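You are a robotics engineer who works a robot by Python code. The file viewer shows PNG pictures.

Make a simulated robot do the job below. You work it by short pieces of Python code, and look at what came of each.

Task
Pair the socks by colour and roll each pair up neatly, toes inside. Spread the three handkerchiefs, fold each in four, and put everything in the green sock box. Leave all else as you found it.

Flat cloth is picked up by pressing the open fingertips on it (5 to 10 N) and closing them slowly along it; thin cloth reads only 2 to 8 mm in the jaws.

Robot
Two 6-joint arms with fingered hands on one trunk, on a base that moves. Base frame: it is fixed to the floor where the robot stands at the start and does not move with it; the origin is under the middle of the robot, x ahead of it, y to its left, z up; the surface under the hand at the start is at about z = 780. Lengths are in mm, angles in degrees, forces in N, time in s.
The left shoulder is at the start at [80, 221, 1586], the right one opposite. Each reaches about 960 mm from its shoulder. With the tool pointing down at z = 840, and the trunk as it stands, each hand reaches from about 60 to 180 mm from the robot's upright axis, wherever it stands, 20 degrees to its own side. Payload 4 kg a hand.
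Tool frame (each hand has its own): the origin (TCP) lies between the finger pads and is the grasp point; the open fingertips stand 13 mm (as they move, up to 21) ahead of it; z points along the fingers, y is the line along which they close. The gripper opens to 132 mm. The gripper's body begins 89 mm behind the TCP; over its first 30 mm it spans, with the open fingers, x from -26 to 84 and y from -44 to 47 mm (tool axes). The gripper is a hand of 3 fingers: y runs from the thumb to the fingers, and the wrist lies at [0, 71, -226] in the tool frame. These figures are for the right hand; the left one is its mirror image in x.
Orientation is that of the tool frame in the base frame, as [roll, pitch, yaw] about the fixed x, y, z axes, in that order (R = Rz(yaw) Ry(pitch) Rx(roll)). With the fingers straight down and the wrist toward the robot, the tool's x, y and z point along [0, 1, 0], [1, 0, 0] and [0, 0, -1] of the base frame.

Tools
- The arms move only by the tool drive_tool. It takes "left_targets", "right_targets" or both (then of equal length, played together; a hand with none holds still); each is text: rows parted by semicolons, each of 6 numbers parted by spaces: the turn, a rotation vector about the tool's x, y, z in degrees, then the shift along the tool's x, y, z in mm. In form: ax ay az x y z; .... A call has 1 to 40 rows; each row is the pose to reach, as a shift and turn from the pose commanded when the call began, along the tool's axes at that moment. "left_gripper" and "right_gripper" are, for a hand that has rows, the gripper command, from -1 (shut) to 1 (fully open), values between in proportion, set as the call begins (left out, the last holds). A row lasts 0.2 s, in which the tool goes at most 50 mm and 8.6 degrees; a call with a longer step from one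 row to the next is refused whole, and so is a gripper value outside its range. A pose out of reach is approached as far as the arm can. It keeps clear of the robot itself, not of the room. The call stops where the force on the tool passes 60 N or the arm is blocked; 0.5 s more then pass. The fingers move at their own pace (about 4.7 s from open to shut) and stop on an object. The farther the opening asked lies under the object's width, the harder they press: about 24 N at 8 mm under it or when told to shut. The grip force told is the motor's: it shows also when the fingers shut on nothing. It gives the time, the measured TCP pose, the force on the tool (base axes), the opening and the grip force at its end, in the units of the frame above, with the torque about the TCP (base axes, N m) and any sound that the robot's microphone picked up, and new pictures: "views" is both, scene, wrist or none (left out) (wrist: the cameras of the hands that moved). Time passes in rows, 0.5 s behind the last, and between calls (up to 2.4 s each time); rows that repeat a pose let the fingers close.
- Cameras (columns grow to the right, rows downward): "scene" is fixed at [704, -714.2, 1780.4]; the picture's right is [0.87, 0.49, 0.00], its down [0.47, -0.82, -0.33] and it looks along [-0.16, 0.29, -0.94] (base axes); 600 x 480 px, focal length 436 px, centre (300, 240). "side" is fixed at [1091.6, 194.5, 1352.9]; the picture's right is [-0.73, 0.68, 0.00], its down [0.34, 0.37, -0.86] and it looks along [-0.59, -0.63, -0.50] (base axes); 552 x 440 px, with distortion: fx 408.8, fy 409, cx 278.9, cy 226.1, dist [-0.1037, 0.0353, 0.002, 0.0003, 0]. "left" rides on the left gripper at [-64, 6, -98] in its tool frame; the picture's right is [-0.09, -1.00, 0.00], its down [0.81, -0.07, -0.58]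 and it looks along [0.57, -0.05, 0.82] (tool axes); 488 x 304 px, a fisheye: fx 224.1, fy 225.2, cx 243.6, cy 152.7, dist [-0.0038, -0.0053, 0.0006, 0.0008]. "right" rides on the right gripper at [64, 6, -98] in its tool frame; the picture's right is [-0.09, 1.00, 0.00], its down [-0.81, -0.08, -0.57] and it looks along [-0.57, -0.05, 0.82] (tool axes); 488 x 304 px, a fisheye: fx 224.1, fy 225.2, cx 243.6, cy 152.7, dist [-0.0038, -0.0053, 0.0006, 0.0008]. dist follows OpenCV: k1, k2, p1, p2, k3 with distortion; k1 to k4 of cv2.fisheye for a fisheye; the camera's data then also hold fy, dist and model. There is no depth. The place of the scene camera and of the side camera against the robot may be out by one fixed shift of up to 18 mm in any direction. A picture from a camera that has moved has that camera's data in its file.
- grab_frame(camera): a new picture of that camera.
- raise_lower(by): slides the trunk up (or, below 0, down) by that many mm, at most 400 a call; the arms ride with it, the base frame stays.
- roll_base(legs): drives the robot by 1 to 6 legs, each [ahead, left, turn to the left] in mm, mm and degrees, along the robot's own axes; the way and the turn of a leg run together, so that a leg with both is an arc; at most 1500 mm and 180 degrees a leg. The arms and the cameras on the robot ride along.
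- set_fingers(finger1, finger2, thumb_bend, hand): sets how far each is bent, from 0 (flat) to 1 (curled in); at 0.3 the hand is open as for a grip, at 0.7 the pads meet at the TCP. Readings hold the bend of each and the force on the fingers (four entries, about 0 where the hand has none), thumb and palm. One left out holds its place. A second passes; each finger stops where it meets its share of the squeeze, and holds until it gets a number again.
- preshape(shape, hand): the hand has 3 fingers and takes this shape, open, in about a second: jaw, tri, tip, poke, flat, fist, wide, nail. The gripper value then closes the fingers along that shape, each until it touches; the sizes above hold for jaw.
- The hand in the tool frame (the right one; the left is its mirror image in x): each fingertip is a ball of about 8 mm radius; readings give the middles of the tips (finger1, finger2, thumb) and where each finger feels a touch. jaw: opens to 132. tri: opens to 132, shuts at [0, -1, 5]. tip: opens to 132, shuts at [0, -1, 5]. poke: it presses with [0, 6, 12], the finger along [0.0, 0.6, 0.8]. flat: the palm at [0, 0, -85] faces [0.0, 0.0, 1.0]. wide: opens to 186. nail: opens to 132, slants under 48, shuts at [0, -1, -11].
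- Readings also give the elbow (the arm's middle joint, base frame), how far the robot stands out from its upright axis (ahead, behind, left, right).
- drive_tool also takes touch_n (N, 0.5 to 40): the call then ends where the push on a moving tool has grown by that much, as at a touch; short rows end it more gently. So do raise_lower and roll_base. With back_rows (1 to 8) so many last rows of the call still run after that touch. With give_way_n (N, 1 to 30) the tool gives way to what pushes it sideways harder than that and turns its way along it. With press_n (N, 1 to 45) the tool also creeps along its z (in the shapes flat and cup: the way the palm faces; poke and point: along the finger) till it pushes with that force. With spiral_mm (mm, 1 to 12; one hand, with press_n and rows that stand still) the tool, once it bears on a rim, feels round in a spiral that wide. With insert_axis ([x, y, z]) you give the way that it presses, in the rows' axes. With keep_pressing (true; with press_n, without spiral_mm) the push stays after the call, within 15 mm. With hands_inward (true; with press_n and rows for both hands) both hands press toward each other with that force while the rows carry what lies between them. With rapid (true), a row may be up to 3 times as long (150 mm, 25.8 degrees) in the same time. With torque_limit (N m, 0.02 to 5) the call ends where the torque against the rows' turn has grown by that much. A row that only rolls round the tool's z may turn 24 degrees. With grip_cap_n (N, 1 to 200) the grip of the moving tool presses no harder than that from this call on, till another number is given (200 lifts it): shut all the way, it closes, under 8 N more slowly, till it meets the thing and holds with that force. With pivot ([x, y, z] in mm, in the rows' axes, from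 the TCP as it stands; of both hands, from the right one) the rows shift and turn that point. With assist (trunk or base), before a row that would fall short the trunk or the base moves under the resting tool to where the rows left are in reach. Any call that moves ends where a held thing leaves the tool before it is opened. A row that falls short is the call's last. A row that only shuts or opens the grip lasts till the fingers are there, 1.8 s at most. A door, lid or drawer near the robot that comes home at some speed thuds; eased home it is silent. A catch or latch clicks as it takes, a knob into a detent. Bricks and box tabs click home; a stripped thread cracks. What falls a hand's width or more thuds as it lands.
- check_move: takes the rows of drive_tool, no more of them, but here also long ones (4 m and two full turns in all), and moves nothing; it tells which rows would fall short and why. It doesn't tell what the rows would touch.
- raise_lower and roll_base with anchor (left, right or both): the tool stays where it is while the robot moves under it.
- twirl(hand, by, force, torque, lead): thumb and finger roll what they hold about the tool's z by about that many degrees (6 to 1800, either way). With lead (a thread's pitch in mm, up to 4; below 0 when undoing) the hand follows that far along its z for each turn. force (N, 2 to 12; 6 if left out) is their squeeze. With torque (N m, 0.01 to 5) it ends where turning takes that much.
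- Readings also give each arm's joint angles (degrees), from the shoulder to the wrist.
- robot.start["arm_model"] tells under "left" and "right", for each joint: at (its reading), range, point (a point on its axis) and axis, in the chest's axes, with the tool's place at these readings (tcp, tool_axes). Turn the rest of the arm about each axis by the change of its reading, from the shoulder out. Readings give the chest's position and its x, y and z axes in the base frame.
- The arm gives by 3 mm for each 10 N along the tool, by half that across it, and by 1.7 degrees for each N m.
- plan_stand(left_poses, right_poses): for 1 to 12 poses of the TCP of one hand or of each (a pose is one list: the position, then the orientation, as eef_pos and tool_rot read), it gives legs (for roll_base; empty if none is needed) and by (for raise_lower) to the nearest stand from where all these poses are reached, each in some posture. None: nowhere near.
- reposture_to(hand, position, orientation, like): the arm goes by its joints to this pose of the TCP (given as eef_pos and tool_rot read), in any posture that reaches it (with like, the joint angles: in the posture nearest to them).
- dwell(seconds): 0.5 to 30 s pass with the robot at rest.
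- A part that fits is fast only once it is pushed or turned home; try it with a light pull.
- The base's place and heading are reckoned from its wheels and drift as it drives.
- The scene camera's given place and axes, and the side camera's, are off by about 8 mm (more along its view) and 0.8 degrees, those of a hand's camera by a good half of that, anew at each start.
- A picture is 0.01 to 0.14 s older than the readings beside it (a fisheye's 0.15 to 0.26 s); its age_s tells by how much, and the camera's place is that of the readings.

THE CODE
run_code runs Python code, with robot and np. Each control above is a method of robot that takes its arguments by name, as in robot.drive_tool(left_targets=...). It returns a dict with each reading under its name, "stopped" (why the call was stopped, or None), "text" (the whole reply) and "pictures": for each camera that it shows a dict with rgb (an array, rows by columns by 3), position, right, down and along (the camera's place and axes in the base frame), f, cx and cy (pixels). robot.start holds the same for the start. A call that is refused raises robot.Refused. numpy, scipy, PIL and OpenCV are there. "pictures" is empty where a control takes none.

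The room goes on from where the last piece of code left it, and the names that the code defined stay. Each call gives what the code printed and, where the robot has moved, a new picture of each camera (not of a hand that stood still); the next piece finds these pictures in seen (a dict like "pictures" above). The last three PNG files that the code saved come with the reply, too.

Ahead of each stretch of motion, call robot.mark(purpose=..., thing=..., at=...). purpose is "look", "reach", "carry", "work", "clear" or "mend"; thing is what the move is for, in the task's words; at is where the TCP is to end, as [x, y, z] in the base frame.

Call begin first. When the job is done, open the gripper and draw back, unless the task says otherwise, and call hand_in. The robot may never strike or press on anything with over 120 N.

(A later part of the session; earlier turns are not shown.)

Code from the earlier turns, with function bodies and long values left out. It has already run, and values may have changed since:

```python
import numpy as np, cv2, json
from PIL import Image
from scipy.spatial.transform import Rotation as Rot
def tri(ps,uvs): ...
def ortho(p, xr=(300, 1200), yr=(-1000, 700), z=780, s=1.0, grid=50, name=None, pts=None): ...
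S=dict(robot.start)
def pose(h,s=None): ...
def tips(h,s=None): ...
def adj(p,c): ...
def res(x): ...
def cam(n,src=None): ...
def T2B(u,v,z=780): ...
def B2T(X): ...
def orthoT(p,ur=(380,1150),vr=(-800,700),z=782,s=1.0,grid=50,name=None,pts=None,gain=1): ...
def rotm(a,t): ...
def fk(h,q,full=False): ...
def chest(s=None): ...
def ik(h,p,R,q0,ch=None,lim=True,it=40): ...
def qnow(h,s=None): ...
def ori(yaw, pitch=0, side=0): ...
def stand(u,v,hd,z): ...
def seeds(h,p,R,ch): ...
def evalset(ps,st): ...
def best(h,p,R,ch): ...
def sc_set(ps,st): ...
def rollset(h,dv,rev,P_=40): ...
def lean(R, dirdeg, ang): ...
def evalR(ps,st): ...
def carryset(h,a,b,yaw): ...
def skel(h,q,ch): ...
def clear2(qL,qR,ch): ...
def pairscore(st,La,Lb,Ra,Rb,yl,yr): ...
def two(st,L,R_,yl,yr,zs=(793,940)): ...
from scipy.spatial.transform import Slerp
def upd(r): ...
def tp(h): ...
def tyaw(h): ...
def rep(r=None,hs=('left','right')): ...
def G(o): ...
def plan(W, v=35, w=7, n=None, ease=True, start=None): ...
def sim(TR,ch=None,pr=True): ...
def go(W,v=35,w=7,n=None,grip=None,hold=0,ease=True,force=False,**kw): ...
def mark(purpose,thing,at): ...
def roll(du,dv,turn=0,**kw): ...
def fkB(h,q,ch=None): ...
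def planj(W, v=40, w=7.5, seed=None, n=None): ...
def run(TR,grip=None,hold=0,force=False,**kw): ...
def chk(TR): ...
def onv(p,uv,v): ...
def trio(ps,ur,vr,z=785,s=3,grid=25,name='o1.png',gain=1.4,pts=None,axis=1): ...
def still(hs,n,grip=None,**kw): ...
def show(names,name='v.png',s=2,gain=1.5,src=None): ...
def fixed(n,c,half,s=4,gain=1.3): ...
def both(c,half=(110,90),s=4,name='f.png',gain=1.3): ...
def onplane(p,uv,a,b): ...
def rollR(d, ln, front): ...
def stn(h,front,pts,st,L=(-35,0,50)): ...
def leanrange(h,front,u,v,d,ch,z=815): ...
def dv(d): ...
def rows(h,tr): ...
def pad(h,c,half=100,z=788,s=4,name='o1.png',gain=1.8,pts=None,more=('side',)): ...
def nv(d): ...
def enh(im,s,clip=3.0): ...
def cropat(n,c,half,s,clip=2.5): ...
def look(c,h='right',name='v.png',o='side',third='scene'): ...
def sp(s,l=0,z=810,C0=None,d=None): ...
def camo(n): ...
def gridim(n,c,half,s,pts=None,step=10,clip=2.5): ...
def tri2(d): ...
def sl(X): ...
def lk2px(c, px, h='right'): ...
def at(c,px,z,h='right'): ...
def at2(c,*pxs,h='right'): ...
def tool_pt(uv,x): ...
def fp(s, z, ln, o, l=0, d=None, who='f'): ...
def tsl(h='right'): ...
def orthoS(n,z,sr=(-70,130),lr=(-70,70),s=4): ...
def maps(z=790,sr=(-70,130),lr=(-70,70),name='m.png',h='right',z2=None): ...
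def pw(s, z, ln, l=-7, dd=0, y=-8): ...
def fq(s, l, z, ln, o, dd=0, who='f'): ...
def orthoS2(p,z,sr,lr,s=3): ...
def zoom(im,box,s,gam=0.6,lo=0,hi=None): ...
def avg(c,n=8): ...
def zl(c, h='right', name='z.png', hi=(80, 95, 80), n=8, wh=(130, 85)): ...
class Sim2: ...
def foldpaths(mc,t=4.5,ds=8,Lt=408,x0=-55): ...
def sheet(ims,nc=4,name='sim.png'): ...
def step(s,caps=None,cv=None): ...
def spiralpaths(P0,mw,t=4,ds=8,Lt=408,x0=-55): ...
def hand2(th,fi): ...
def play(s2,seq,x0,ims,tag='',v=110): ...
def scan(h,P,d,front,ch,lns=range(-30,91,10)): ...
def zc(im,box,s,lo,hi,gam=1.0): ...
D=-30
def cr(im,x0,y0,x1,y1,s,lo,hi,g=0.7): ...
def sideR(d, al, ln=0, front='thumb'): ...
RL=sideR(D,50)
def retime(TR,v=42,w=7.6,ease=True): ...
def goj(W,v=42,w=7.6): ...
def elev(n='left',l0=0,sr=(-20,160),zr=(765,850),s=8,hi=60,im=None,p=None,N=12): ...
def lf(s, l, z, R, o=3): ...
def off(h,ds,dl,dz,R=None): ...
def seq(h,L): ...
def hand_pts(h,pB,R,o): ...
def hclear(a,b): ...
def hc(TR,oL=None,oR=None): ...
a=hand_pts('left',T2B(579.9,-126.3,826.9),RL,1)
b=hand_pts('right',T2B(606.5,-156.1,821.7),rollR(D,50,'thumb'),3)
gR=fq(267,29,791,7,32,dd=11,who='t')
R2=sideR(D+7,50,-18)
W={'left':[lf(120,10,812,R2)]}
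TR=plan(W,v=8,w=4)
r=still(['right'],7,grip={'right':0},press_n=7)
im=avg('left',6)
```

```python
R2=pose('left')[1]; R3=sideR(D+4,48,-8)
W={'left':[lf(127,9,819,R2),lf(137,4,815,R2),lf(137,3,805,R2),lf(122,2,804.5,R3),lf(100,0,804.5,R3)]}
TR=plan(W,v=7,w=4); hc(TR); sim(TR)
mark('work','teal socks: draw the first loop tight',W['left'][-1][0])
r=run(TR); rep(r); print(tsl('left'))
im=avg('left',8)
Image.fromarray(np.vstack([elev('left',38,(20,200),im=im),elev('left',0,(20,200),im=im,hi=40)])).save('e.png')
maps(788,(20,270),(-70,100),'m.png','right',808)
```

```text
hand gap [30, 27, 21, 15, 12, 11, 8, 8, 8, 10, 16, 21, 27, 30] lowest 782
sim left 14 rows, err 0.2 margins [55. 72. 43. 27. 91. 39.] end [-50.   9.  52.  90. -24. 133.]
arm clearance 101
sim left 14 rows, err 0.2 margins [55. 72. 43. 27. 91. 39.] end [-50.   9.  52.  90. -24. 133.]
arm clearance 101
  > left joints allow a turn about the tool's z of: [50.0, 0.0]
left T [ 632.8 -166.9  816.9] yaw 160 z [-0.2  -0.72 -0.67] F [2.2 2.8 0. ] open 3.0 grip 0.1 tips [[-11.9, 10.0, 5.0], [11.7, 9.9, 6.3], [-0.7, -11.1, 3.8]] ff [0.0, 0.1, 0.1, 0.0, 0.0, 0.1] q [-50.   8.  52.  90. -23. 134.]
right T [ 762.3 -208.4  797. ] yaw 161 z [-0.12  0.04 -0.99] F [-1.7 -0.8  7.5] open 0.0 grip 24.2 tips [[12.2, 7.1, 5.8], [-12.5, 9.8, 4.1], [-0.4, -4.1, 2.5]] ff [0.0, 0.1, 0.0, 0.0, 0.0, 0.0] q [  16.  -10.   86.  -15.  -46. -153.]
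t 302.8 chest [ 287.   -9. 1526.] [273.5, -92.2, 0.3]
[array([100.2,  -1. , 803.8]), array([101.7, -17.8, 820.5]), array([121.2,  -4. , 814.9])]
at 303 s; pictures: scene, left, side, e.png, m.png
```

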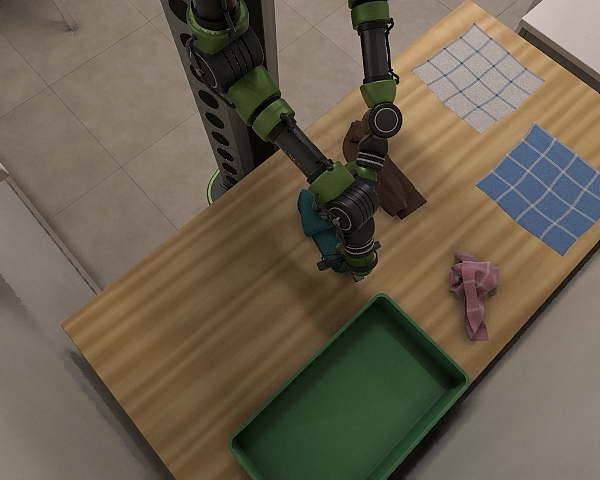

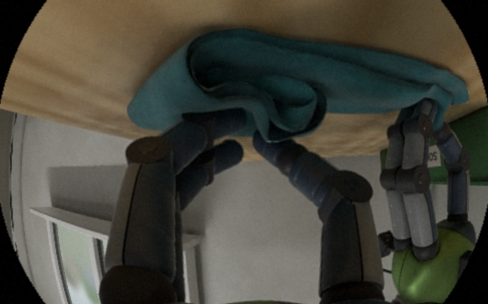

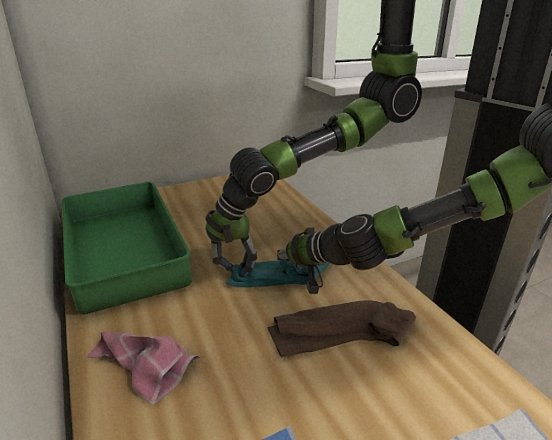

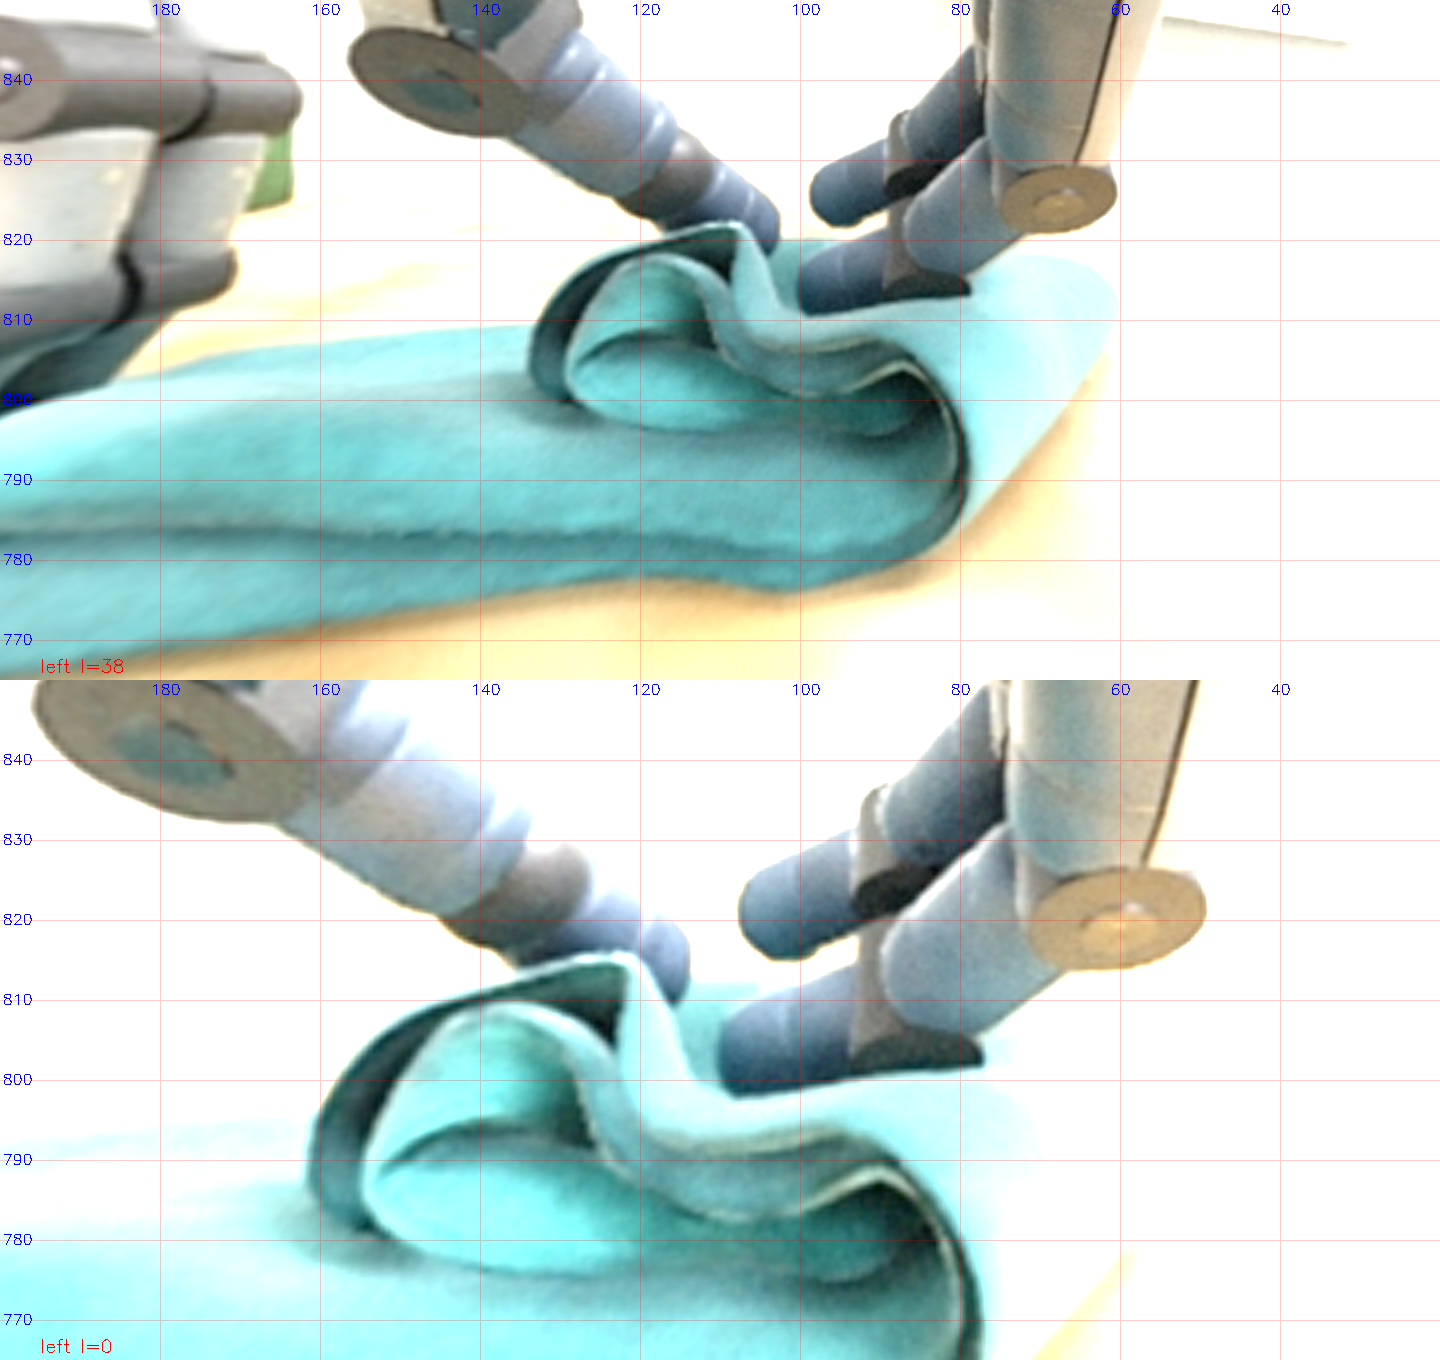

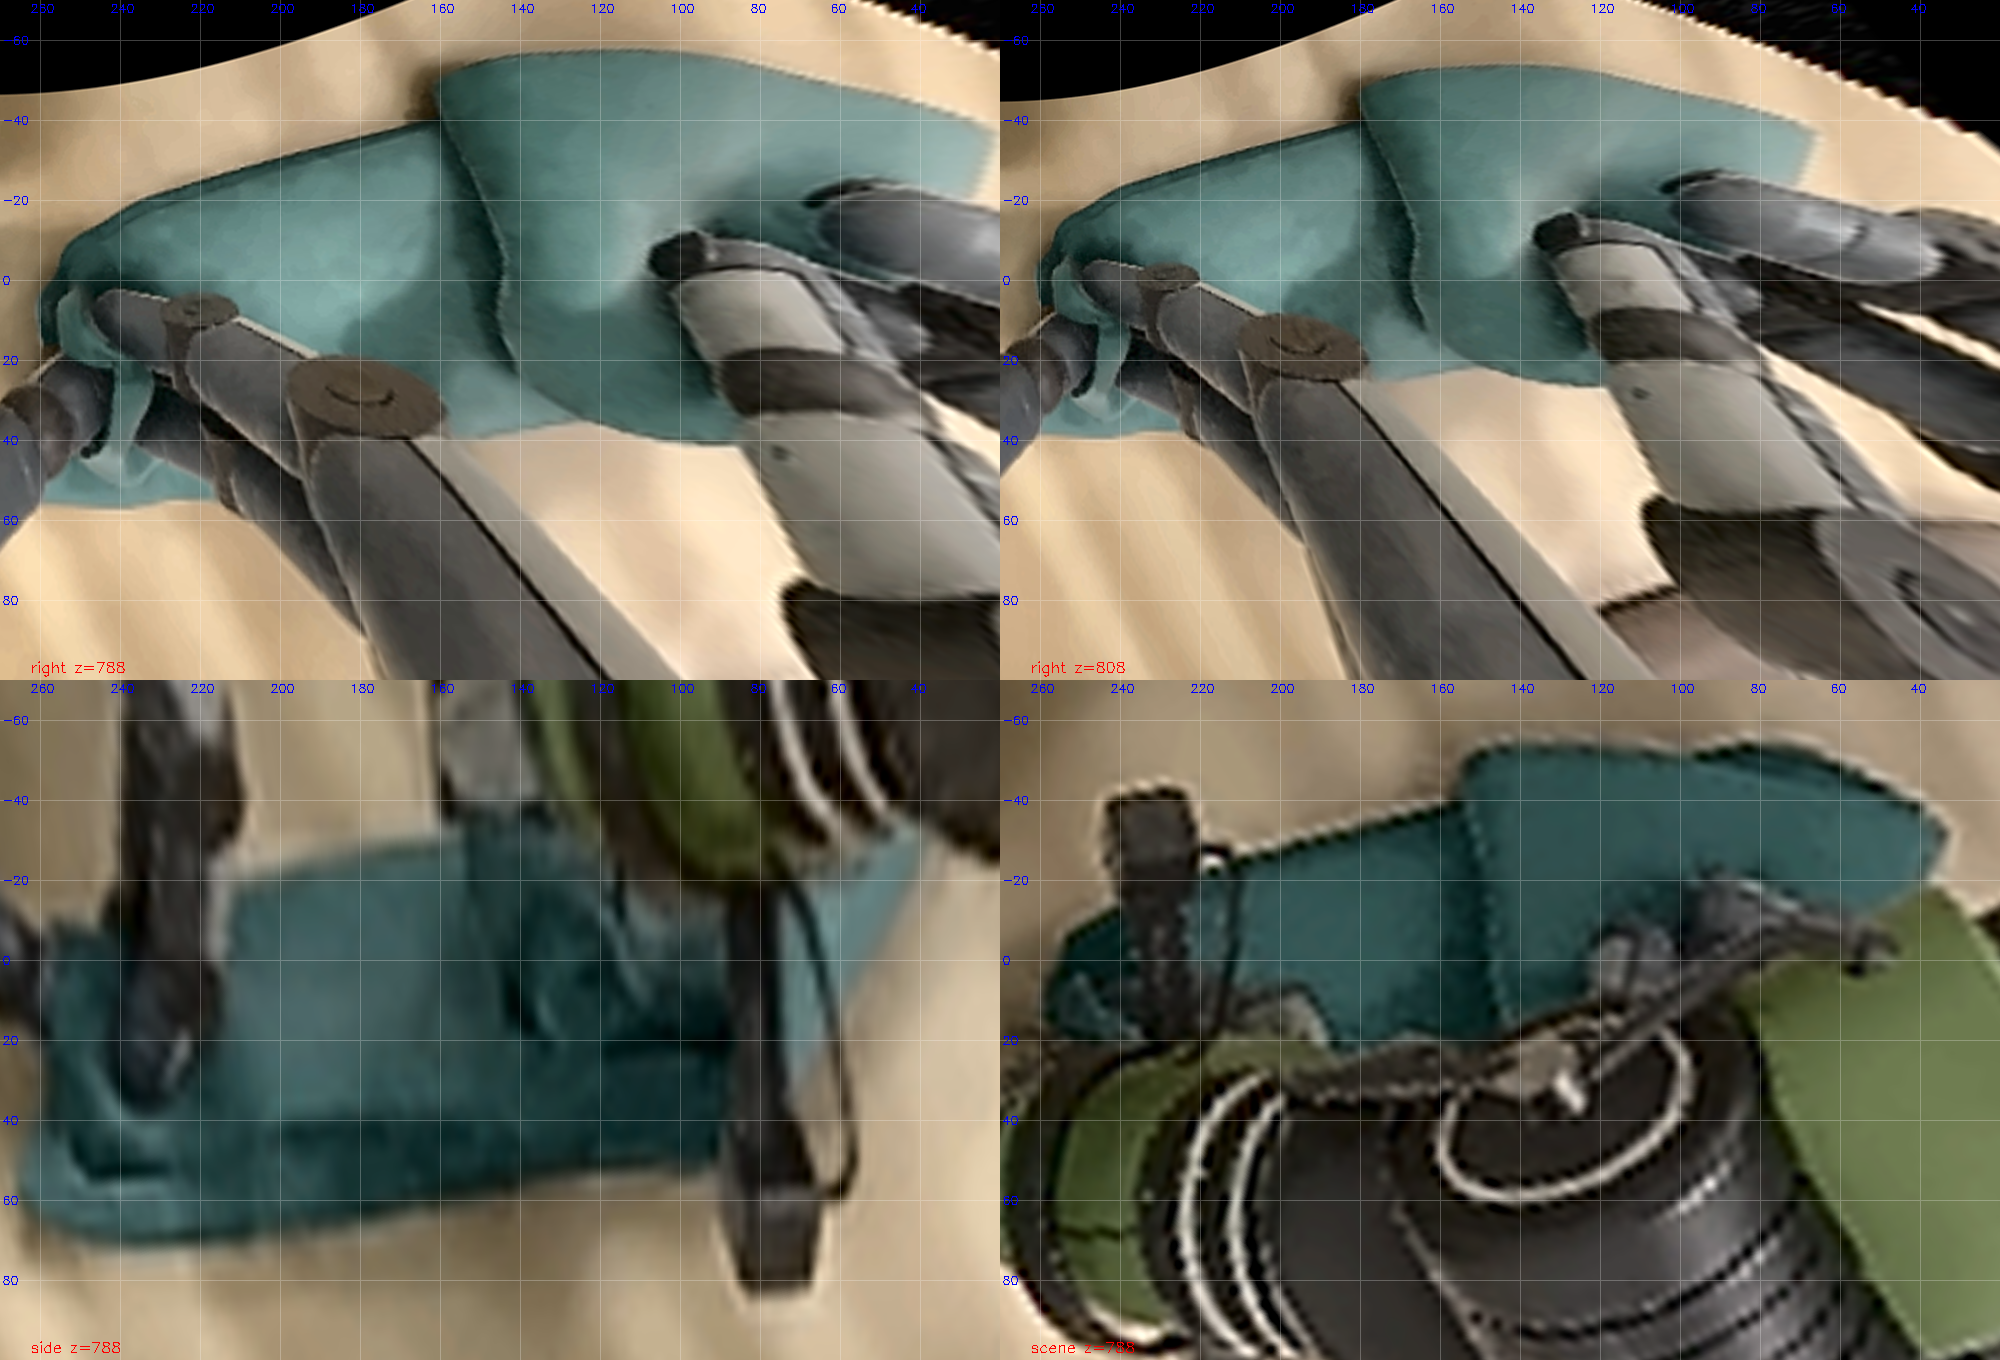

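```python
ch=chest()
for s,l,dd in((98,0,5),(70,2,-12),(42,12,-27)):
    print(s,[(al,round(best('left',T2B(*lf(s,l,804,sideR(D+dd,al,2))[0]),sideR(D+dd,al,2),ch)[0])) for al in(5,12,20,30,50,60)])
W={'left':[lf(98,-1,804.5,sideR(D+5,28,-2)),lf(93,0,804.5,sideR(D+3,12,2)),lf(68,6,804.5,sideR(D-13,10,2)),lf(44,15,804.5,sideR(D-28,10,2))]}
TR=plan(W,v=7,w=6); hc(TR); sim(TR); chk(TR)
```

```text
98 [(5, 32), (12, 25), (20, 14), (30, -5), (50, 32), (60, 7)]
70 [(5, 4), (12, -6), (20, 1), (30, 15), (50, 23), (60, -215)]
42 [(5, 7), (12, 15), (20, 22), (30, 30), (50, 6), (60, -233)]
hand gap [28, 28, 27, 27, 28, 29, 25, 19, 20, 24, 29, 34, 38, 42, 46, 50, 53, 55] lowest 782
sim left 18 rows, err 140.4 margins [42. 72. 51. 81. 73.  0.] end [-62.   6.  69.  24. -42. 157.]
arm clearance 88
left hand would fall short: row 4, 5, 6, 7, 8, 9, 10, 11, 12, 13 (row 4: joint 6 at its end (1 is at the shoulder); short by 2.0 mm and 4.0 degrees; another posture of the arm reaches the last pose; with assist the robot looks for a place from which the rows are in reach)
left fingertips at the last pose, as now bent (base frame): [[527.0, -281.0, 803.0], [504.0, -287.0, 807.0], [521.0, -304.0, 807.0]]
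at 303 s; pictures: scene, side
```

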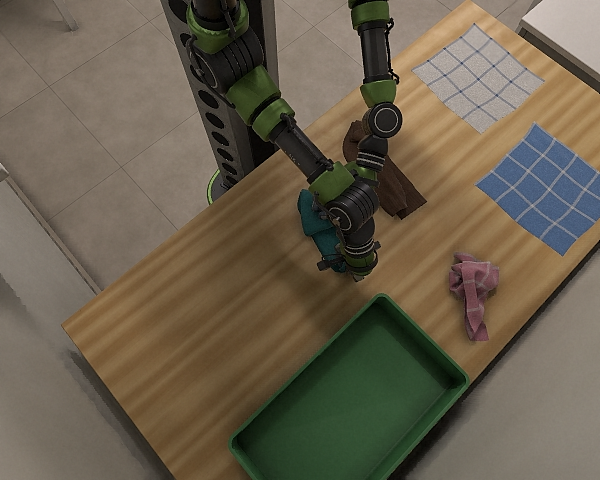

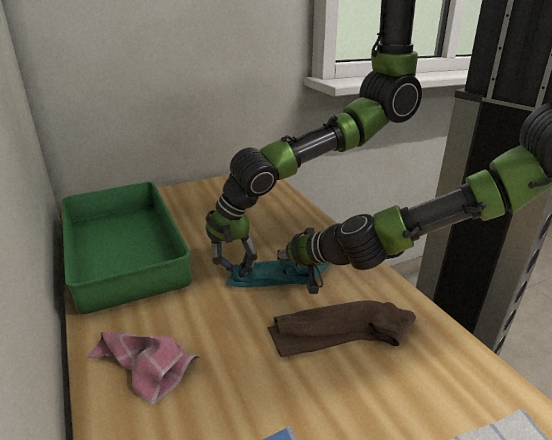

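```python
def cont(h,x,R,q0=None,n=8):
    p0,R0=pose(h); q=qnow(h) if q0 is None else q0; sl_=Slerp([0,1],Rot.from_matrix([R0,R])); p1=T2B(*x)
    for t in np.linspace(0,1,n+1)[1:]: q,e,m=ik(h,p0+(p1-p0)*t,sl_(t).as_matrix(),q,chest(),lim=False)
    return q,e,m.min()
for s,l,dds in((98,0,(5,-5,-15)),(70,5,(-10,-20,-30)),(44,14,(-25,-35,-45))):
  for dd in dds:
    print(s,dd,[ '%d/%d:%s'%(al,ln,(lambda c:'%.0f'%c[2] if c[1]<2 else 'far')(cont('left',*lf(s,l,804,sideR(D+dd,al,ln))))) for al in(15,25,35,48) for ln in(0,15)])
```

```text
98 5 ['15/0:-40', '15/15:-26', '25/0:-23', '25/15:-13', '35/0:-1', '35/15:4', '48/0:29', '48/15:15']
98 -5 ['15/0:-18', '15/15:-12', '25/0:-1', '25/15:2', '35/0:17', '35/15:19', '48/0:35', '48/15:far']
98 -15 ['15/0:2', '15/15:2', '25/0:16', '25/15:16', '35/0:29', '35/15:far', '48/0:7', '48/15:far']
70 -10 ['15/0:-9', '15/15:-7', '25/0:6', '25/15:5', '35/0:20', '35/15:19', '48/0:37', '48/15:far']
70 -20 ['15/0:9', '15/15:6', '25/0:21', '25/15:17', '35/0:31', '35/15:23', '48/0:25', '48/15:far']
70 -30 ['15/0:24', '15/15:18', '25/0:32', '25/15:28', '35/0:40', '35/15:far', '48/0:far', '48/15:far']
44 -25 ['15/0:16', '15/15:11', '25/0:26', '25/15:20', '35/0:34', '35/15:31', '48/0:32', '48/15:far']
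44 -35 ['15/0:30', '15/15:22', '25/0:36', '25/15:30', '35/0:42', '35/15:19', '48/0:far', '48/15:far']
44 -45 ['15/0:41', '15/15:32', '25/0:45', '25/15:36', '35/0:36', '35/15:far', '48/0:far', '48/15:far']
at 303 s; pictures: none, as the robot has not moved
```

```python
W={'left':[lf(95,0,804.5,sideR(D-8,36,0)),lf(88,2,804.5,sideR(D-18,20,6)),lf(70,7,804.5,sideR(D-30,18,8)),lf(55,13,804.5,sideR(D-40,18,8))]}
TR=plan(W,v=7,w=6); hc(TR)
mark('work','teal socks: draw the first loop tight',W['left'][-1][0])
r=run(TR); rep(r); print(tsl('left'))
zl(sp(65,0,800),'left','z.png',wh=(130,85),n=6)
maps(788,(-20,230),(-70,100),'m.png','right',808)
```

```text
hand gap [28, 27, 26, 26, 28, 29, 19, 8, 0, -1, 1, 2, 4, 7, 10, 11] lowest 782
sim left 16 rows, err 0.3 margins [49. 75. 48. 79. 61. 12.] end [-58.  17.  54.  37. -54. 139.]
arm clearance 107
  > left joints allow a turn about the tool's z of: [50.0, -20.0]
left T [ 587.5 -138.6  811.7] yaw 107 z [-0.33  0.02 -0.94] F [0.2 0.7 1.2] open 2.6 grip 0.1 tips [[-11.9, 10.0, 5.0], [12.2, 8.8, 5.6], [-0.7, -11.1, 3.8]] ff [0.0, 0.0, 0.0, 0.1, 0.0, 0.1] q [-58.  16.  55.  36. -55. 140.]
right T [ 762.3 -208.6  797. ] yaw 161 z [-0.12  0.04 -0.99] F [-1.4  0.3  7.9] open 0.0 grip 23.9 tips [[11.6, 6.2, 5.9], [-12.5, 9.8, 4.1], [-0.4, -4.1, 2.5]] ff [0.1, 0.0, 0.1, 0.0, 0.1, 0.0] q [  16.  -10.   86.  -15.  -46. -153.]
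t 306.9 chest [ 288.  -10. 1526.] [273.5, -92.2, 0.3]
[array([ 54.7,  12.8, 804.6]), array([ 40.6,  -5.7, 811.3]), array([ 63.6,  -9.3, 806.5])]
at 307 s; pictures: scene, left, side, z.png, m.png
```

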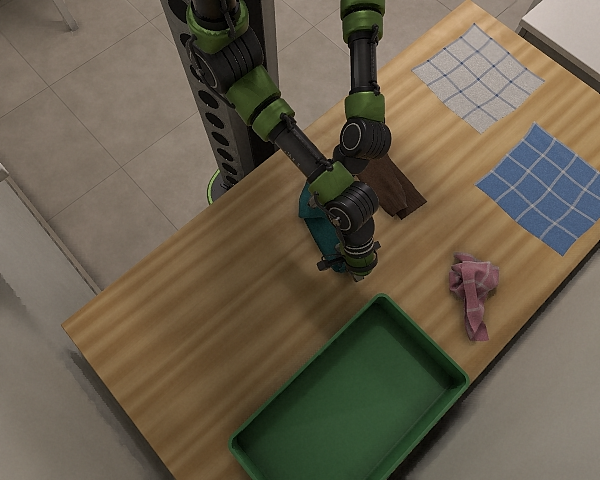

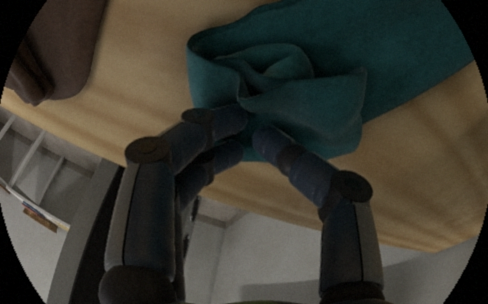

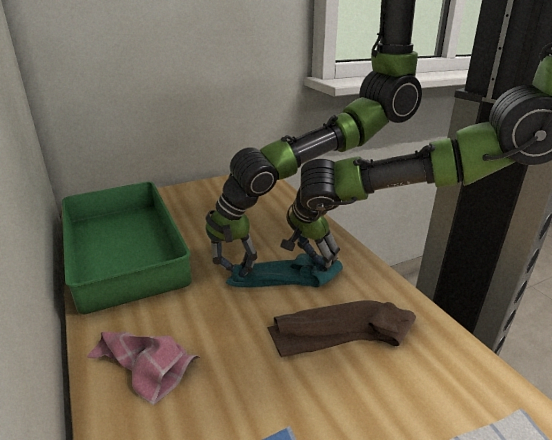

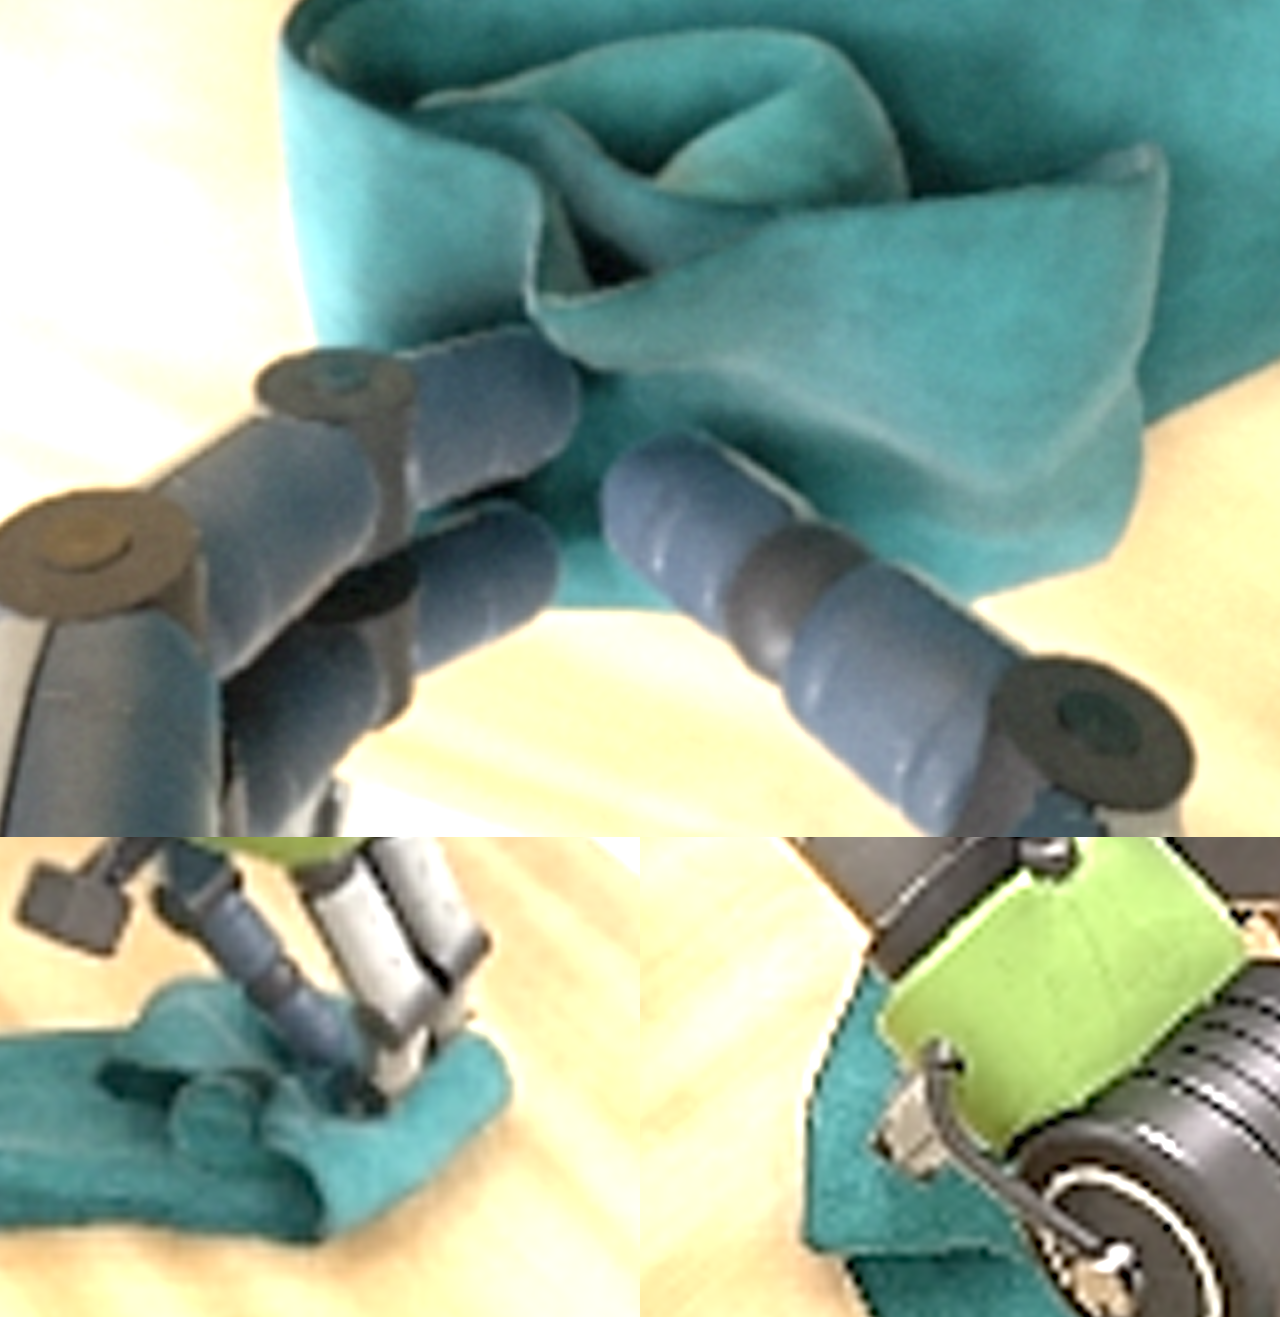

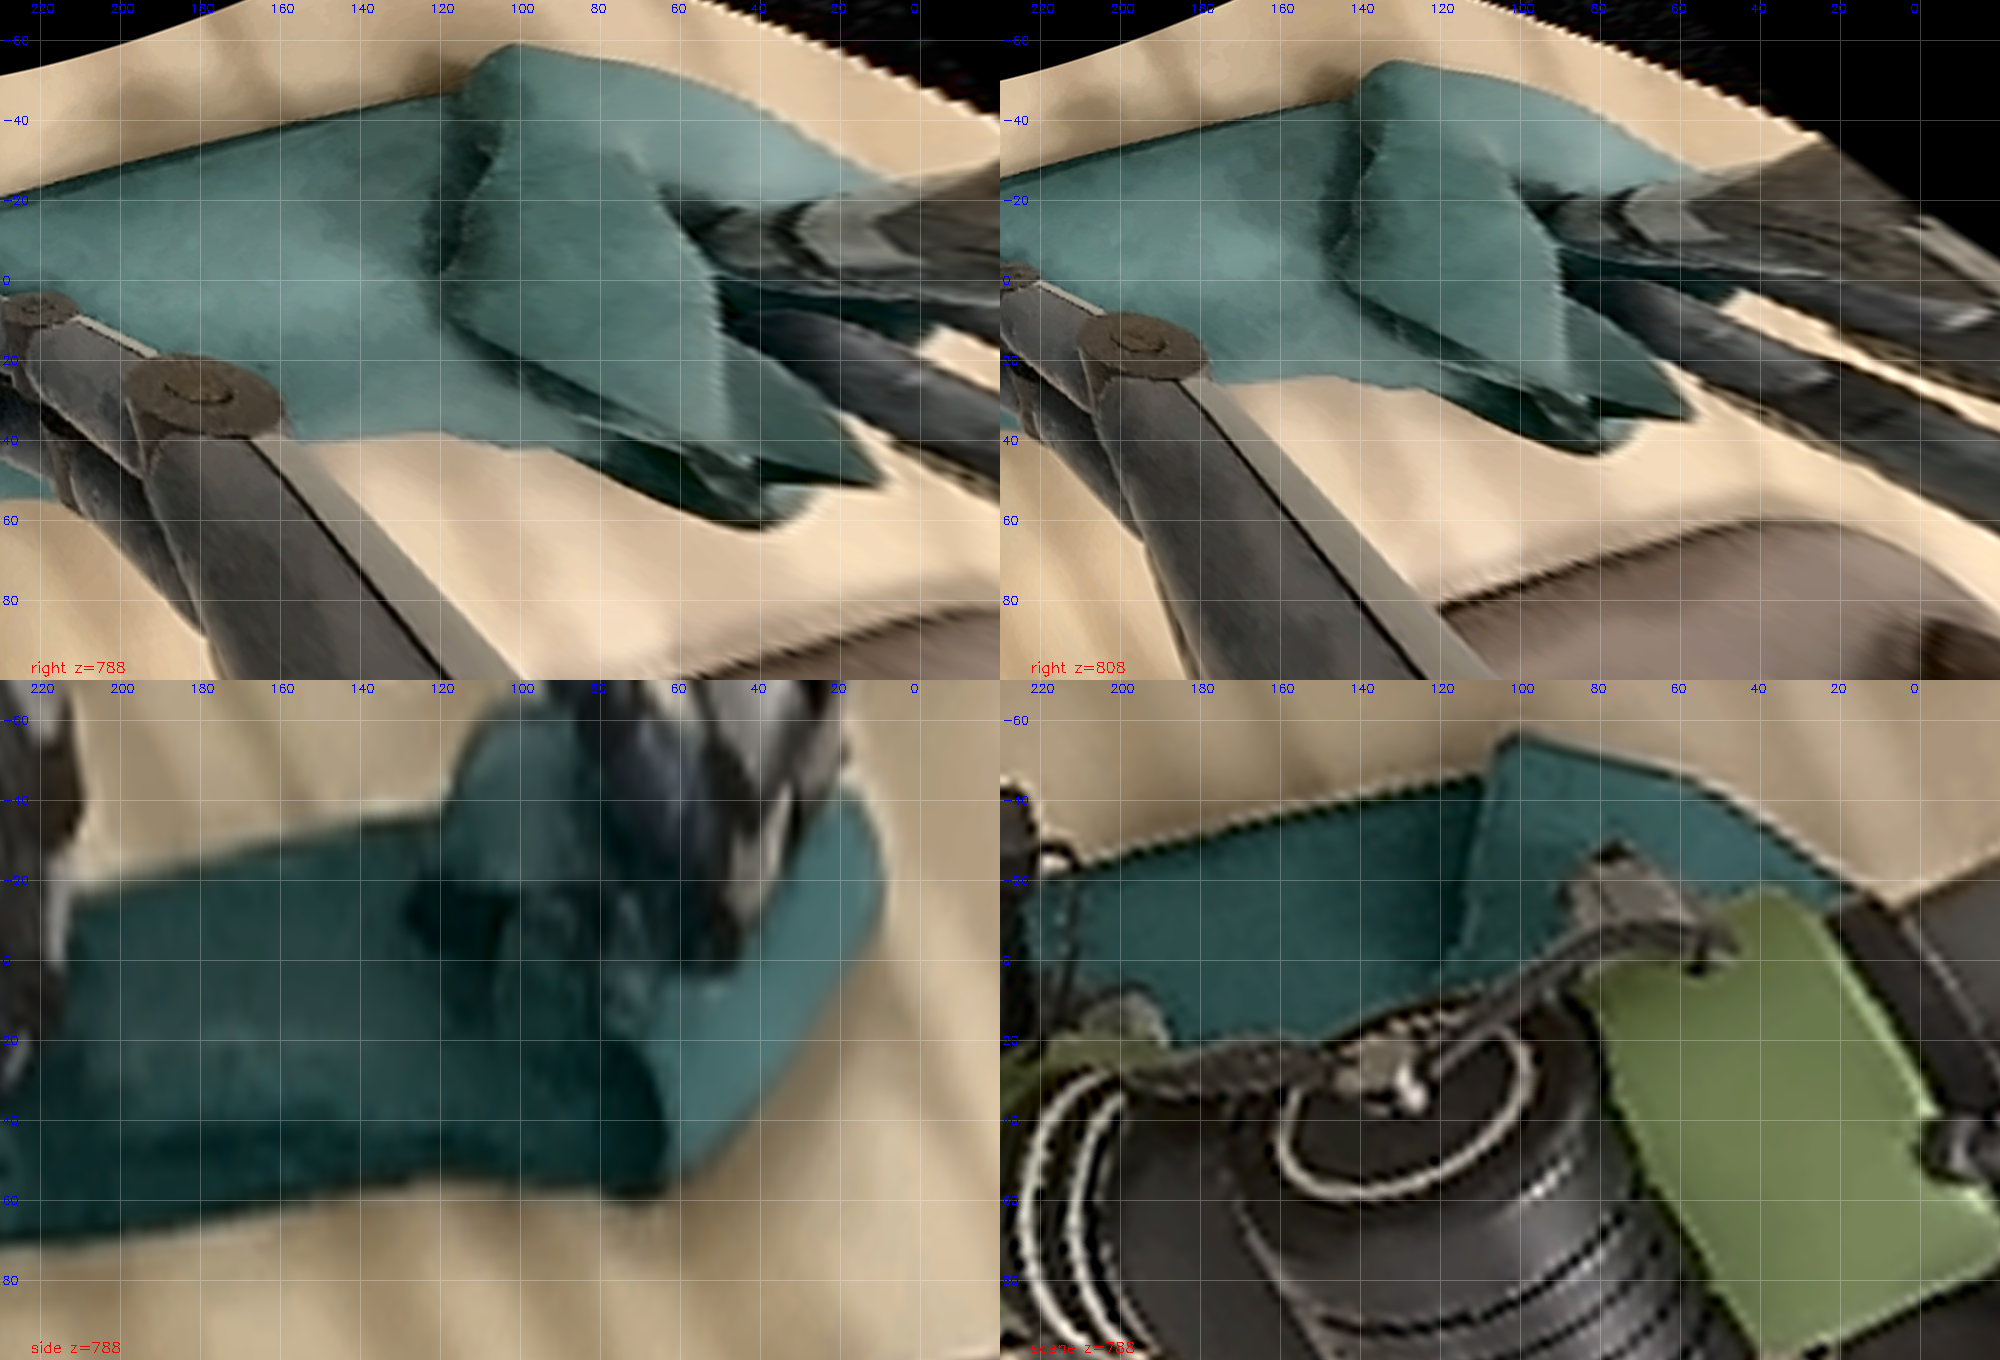

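```python
def hc(TR,oL=None,oR=None,lim=4):
    oL=S['left_opening'] if oL is None else oL; oR=S['right_opening'] if oR is None else oR
    N=len(next(iter(TR.values()))); out=[];lo=[]
    for i in range(N):
        a=hand_pts('left',*(TR['left'][i] if 'left' in TR else pose('left')),oL); b=hand_pts('right',*(TR['right'][i] if 'right' in TR else pose('right')),oR)
        out.append(round(hclear(a,b))); lo.append(min((a[0][:,2]-a[1]).min(),(b[0][:,2]-b[1]).min()))
    print('hand gap',out,'lowest %.0f'%min(lo))
    if min(out)<lim: raise Exception('hands too close')
W={'left':[lf(55,14,811,sideR(D-36,26,5)),lf(58,21,816,sideR(D-28,38,2)),lf(62,27,815,sideR(D-20,48,0))]}
TR=plan(W,v=7,w=6); hc(TR)
mark('work','teal socks: steady the core from the side',W['left'][-1][0])
r=run(TR); rep(r); print(tsl('left'))
zl(sp(75,0,800),'left','z.png',wh=(130,85),n=6)
maps(788,(-20,230),(-70,100),'m.png','right',808)
```

```text
hand gap [12, 14, 20, 30, 41, 55, 57, 55, 54] lowest 782
sim left 9 rows, err 0.2 margins [50. 83. 37. 92. 59. 33.] end [-42.  20.  39.  72. -55. 131.]
arm clearance 115
  > left joints allow a turn about the tool's z of: [20.0, -20.0]
left T [ 609.1 -125.6  826.6] yaw 130 z [-0.57 -0.48 -0.67] F [1.2 2.1 0.1] open 2.3 grip 0.1 tips [[-12.3, 8.5, 4.7], [12.2, 8.8, 5.6], [-0.7, -11.1, 3.8]] ff [0.0, 0.0, 0.0, 0.0, 0.0, 0.0] q [-42.  19.  40.  71. -56. 132.]
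right T [ 762.4 -208.5  797. ] yaw 161 z [-0.12  0.04 -0.99] F [-1.3 -0.1  7.8] open 0.0 grip 23.9 tips [[11.6, 6.2, 5.9], [-12.5, 9.8, 4.1], [-0.4, -4.1, 2.5]] ff [0.0, 0.0, 0.1, 0.1, 0.0, 0.0] q [  16.  -10.   86.  -15.  -46. -153.]
t 309.6 chest [ 288.   -9. 1526.] [273.5, -92.2, 0.3]
[array([ 62. ,  27.6, 814.3]), array([ 55.9,  11.6, 832. ]), array([ 78. ,  14.2, 823.5])]
at 310 s; pictures: scene, left, side, z.png, m.png
```

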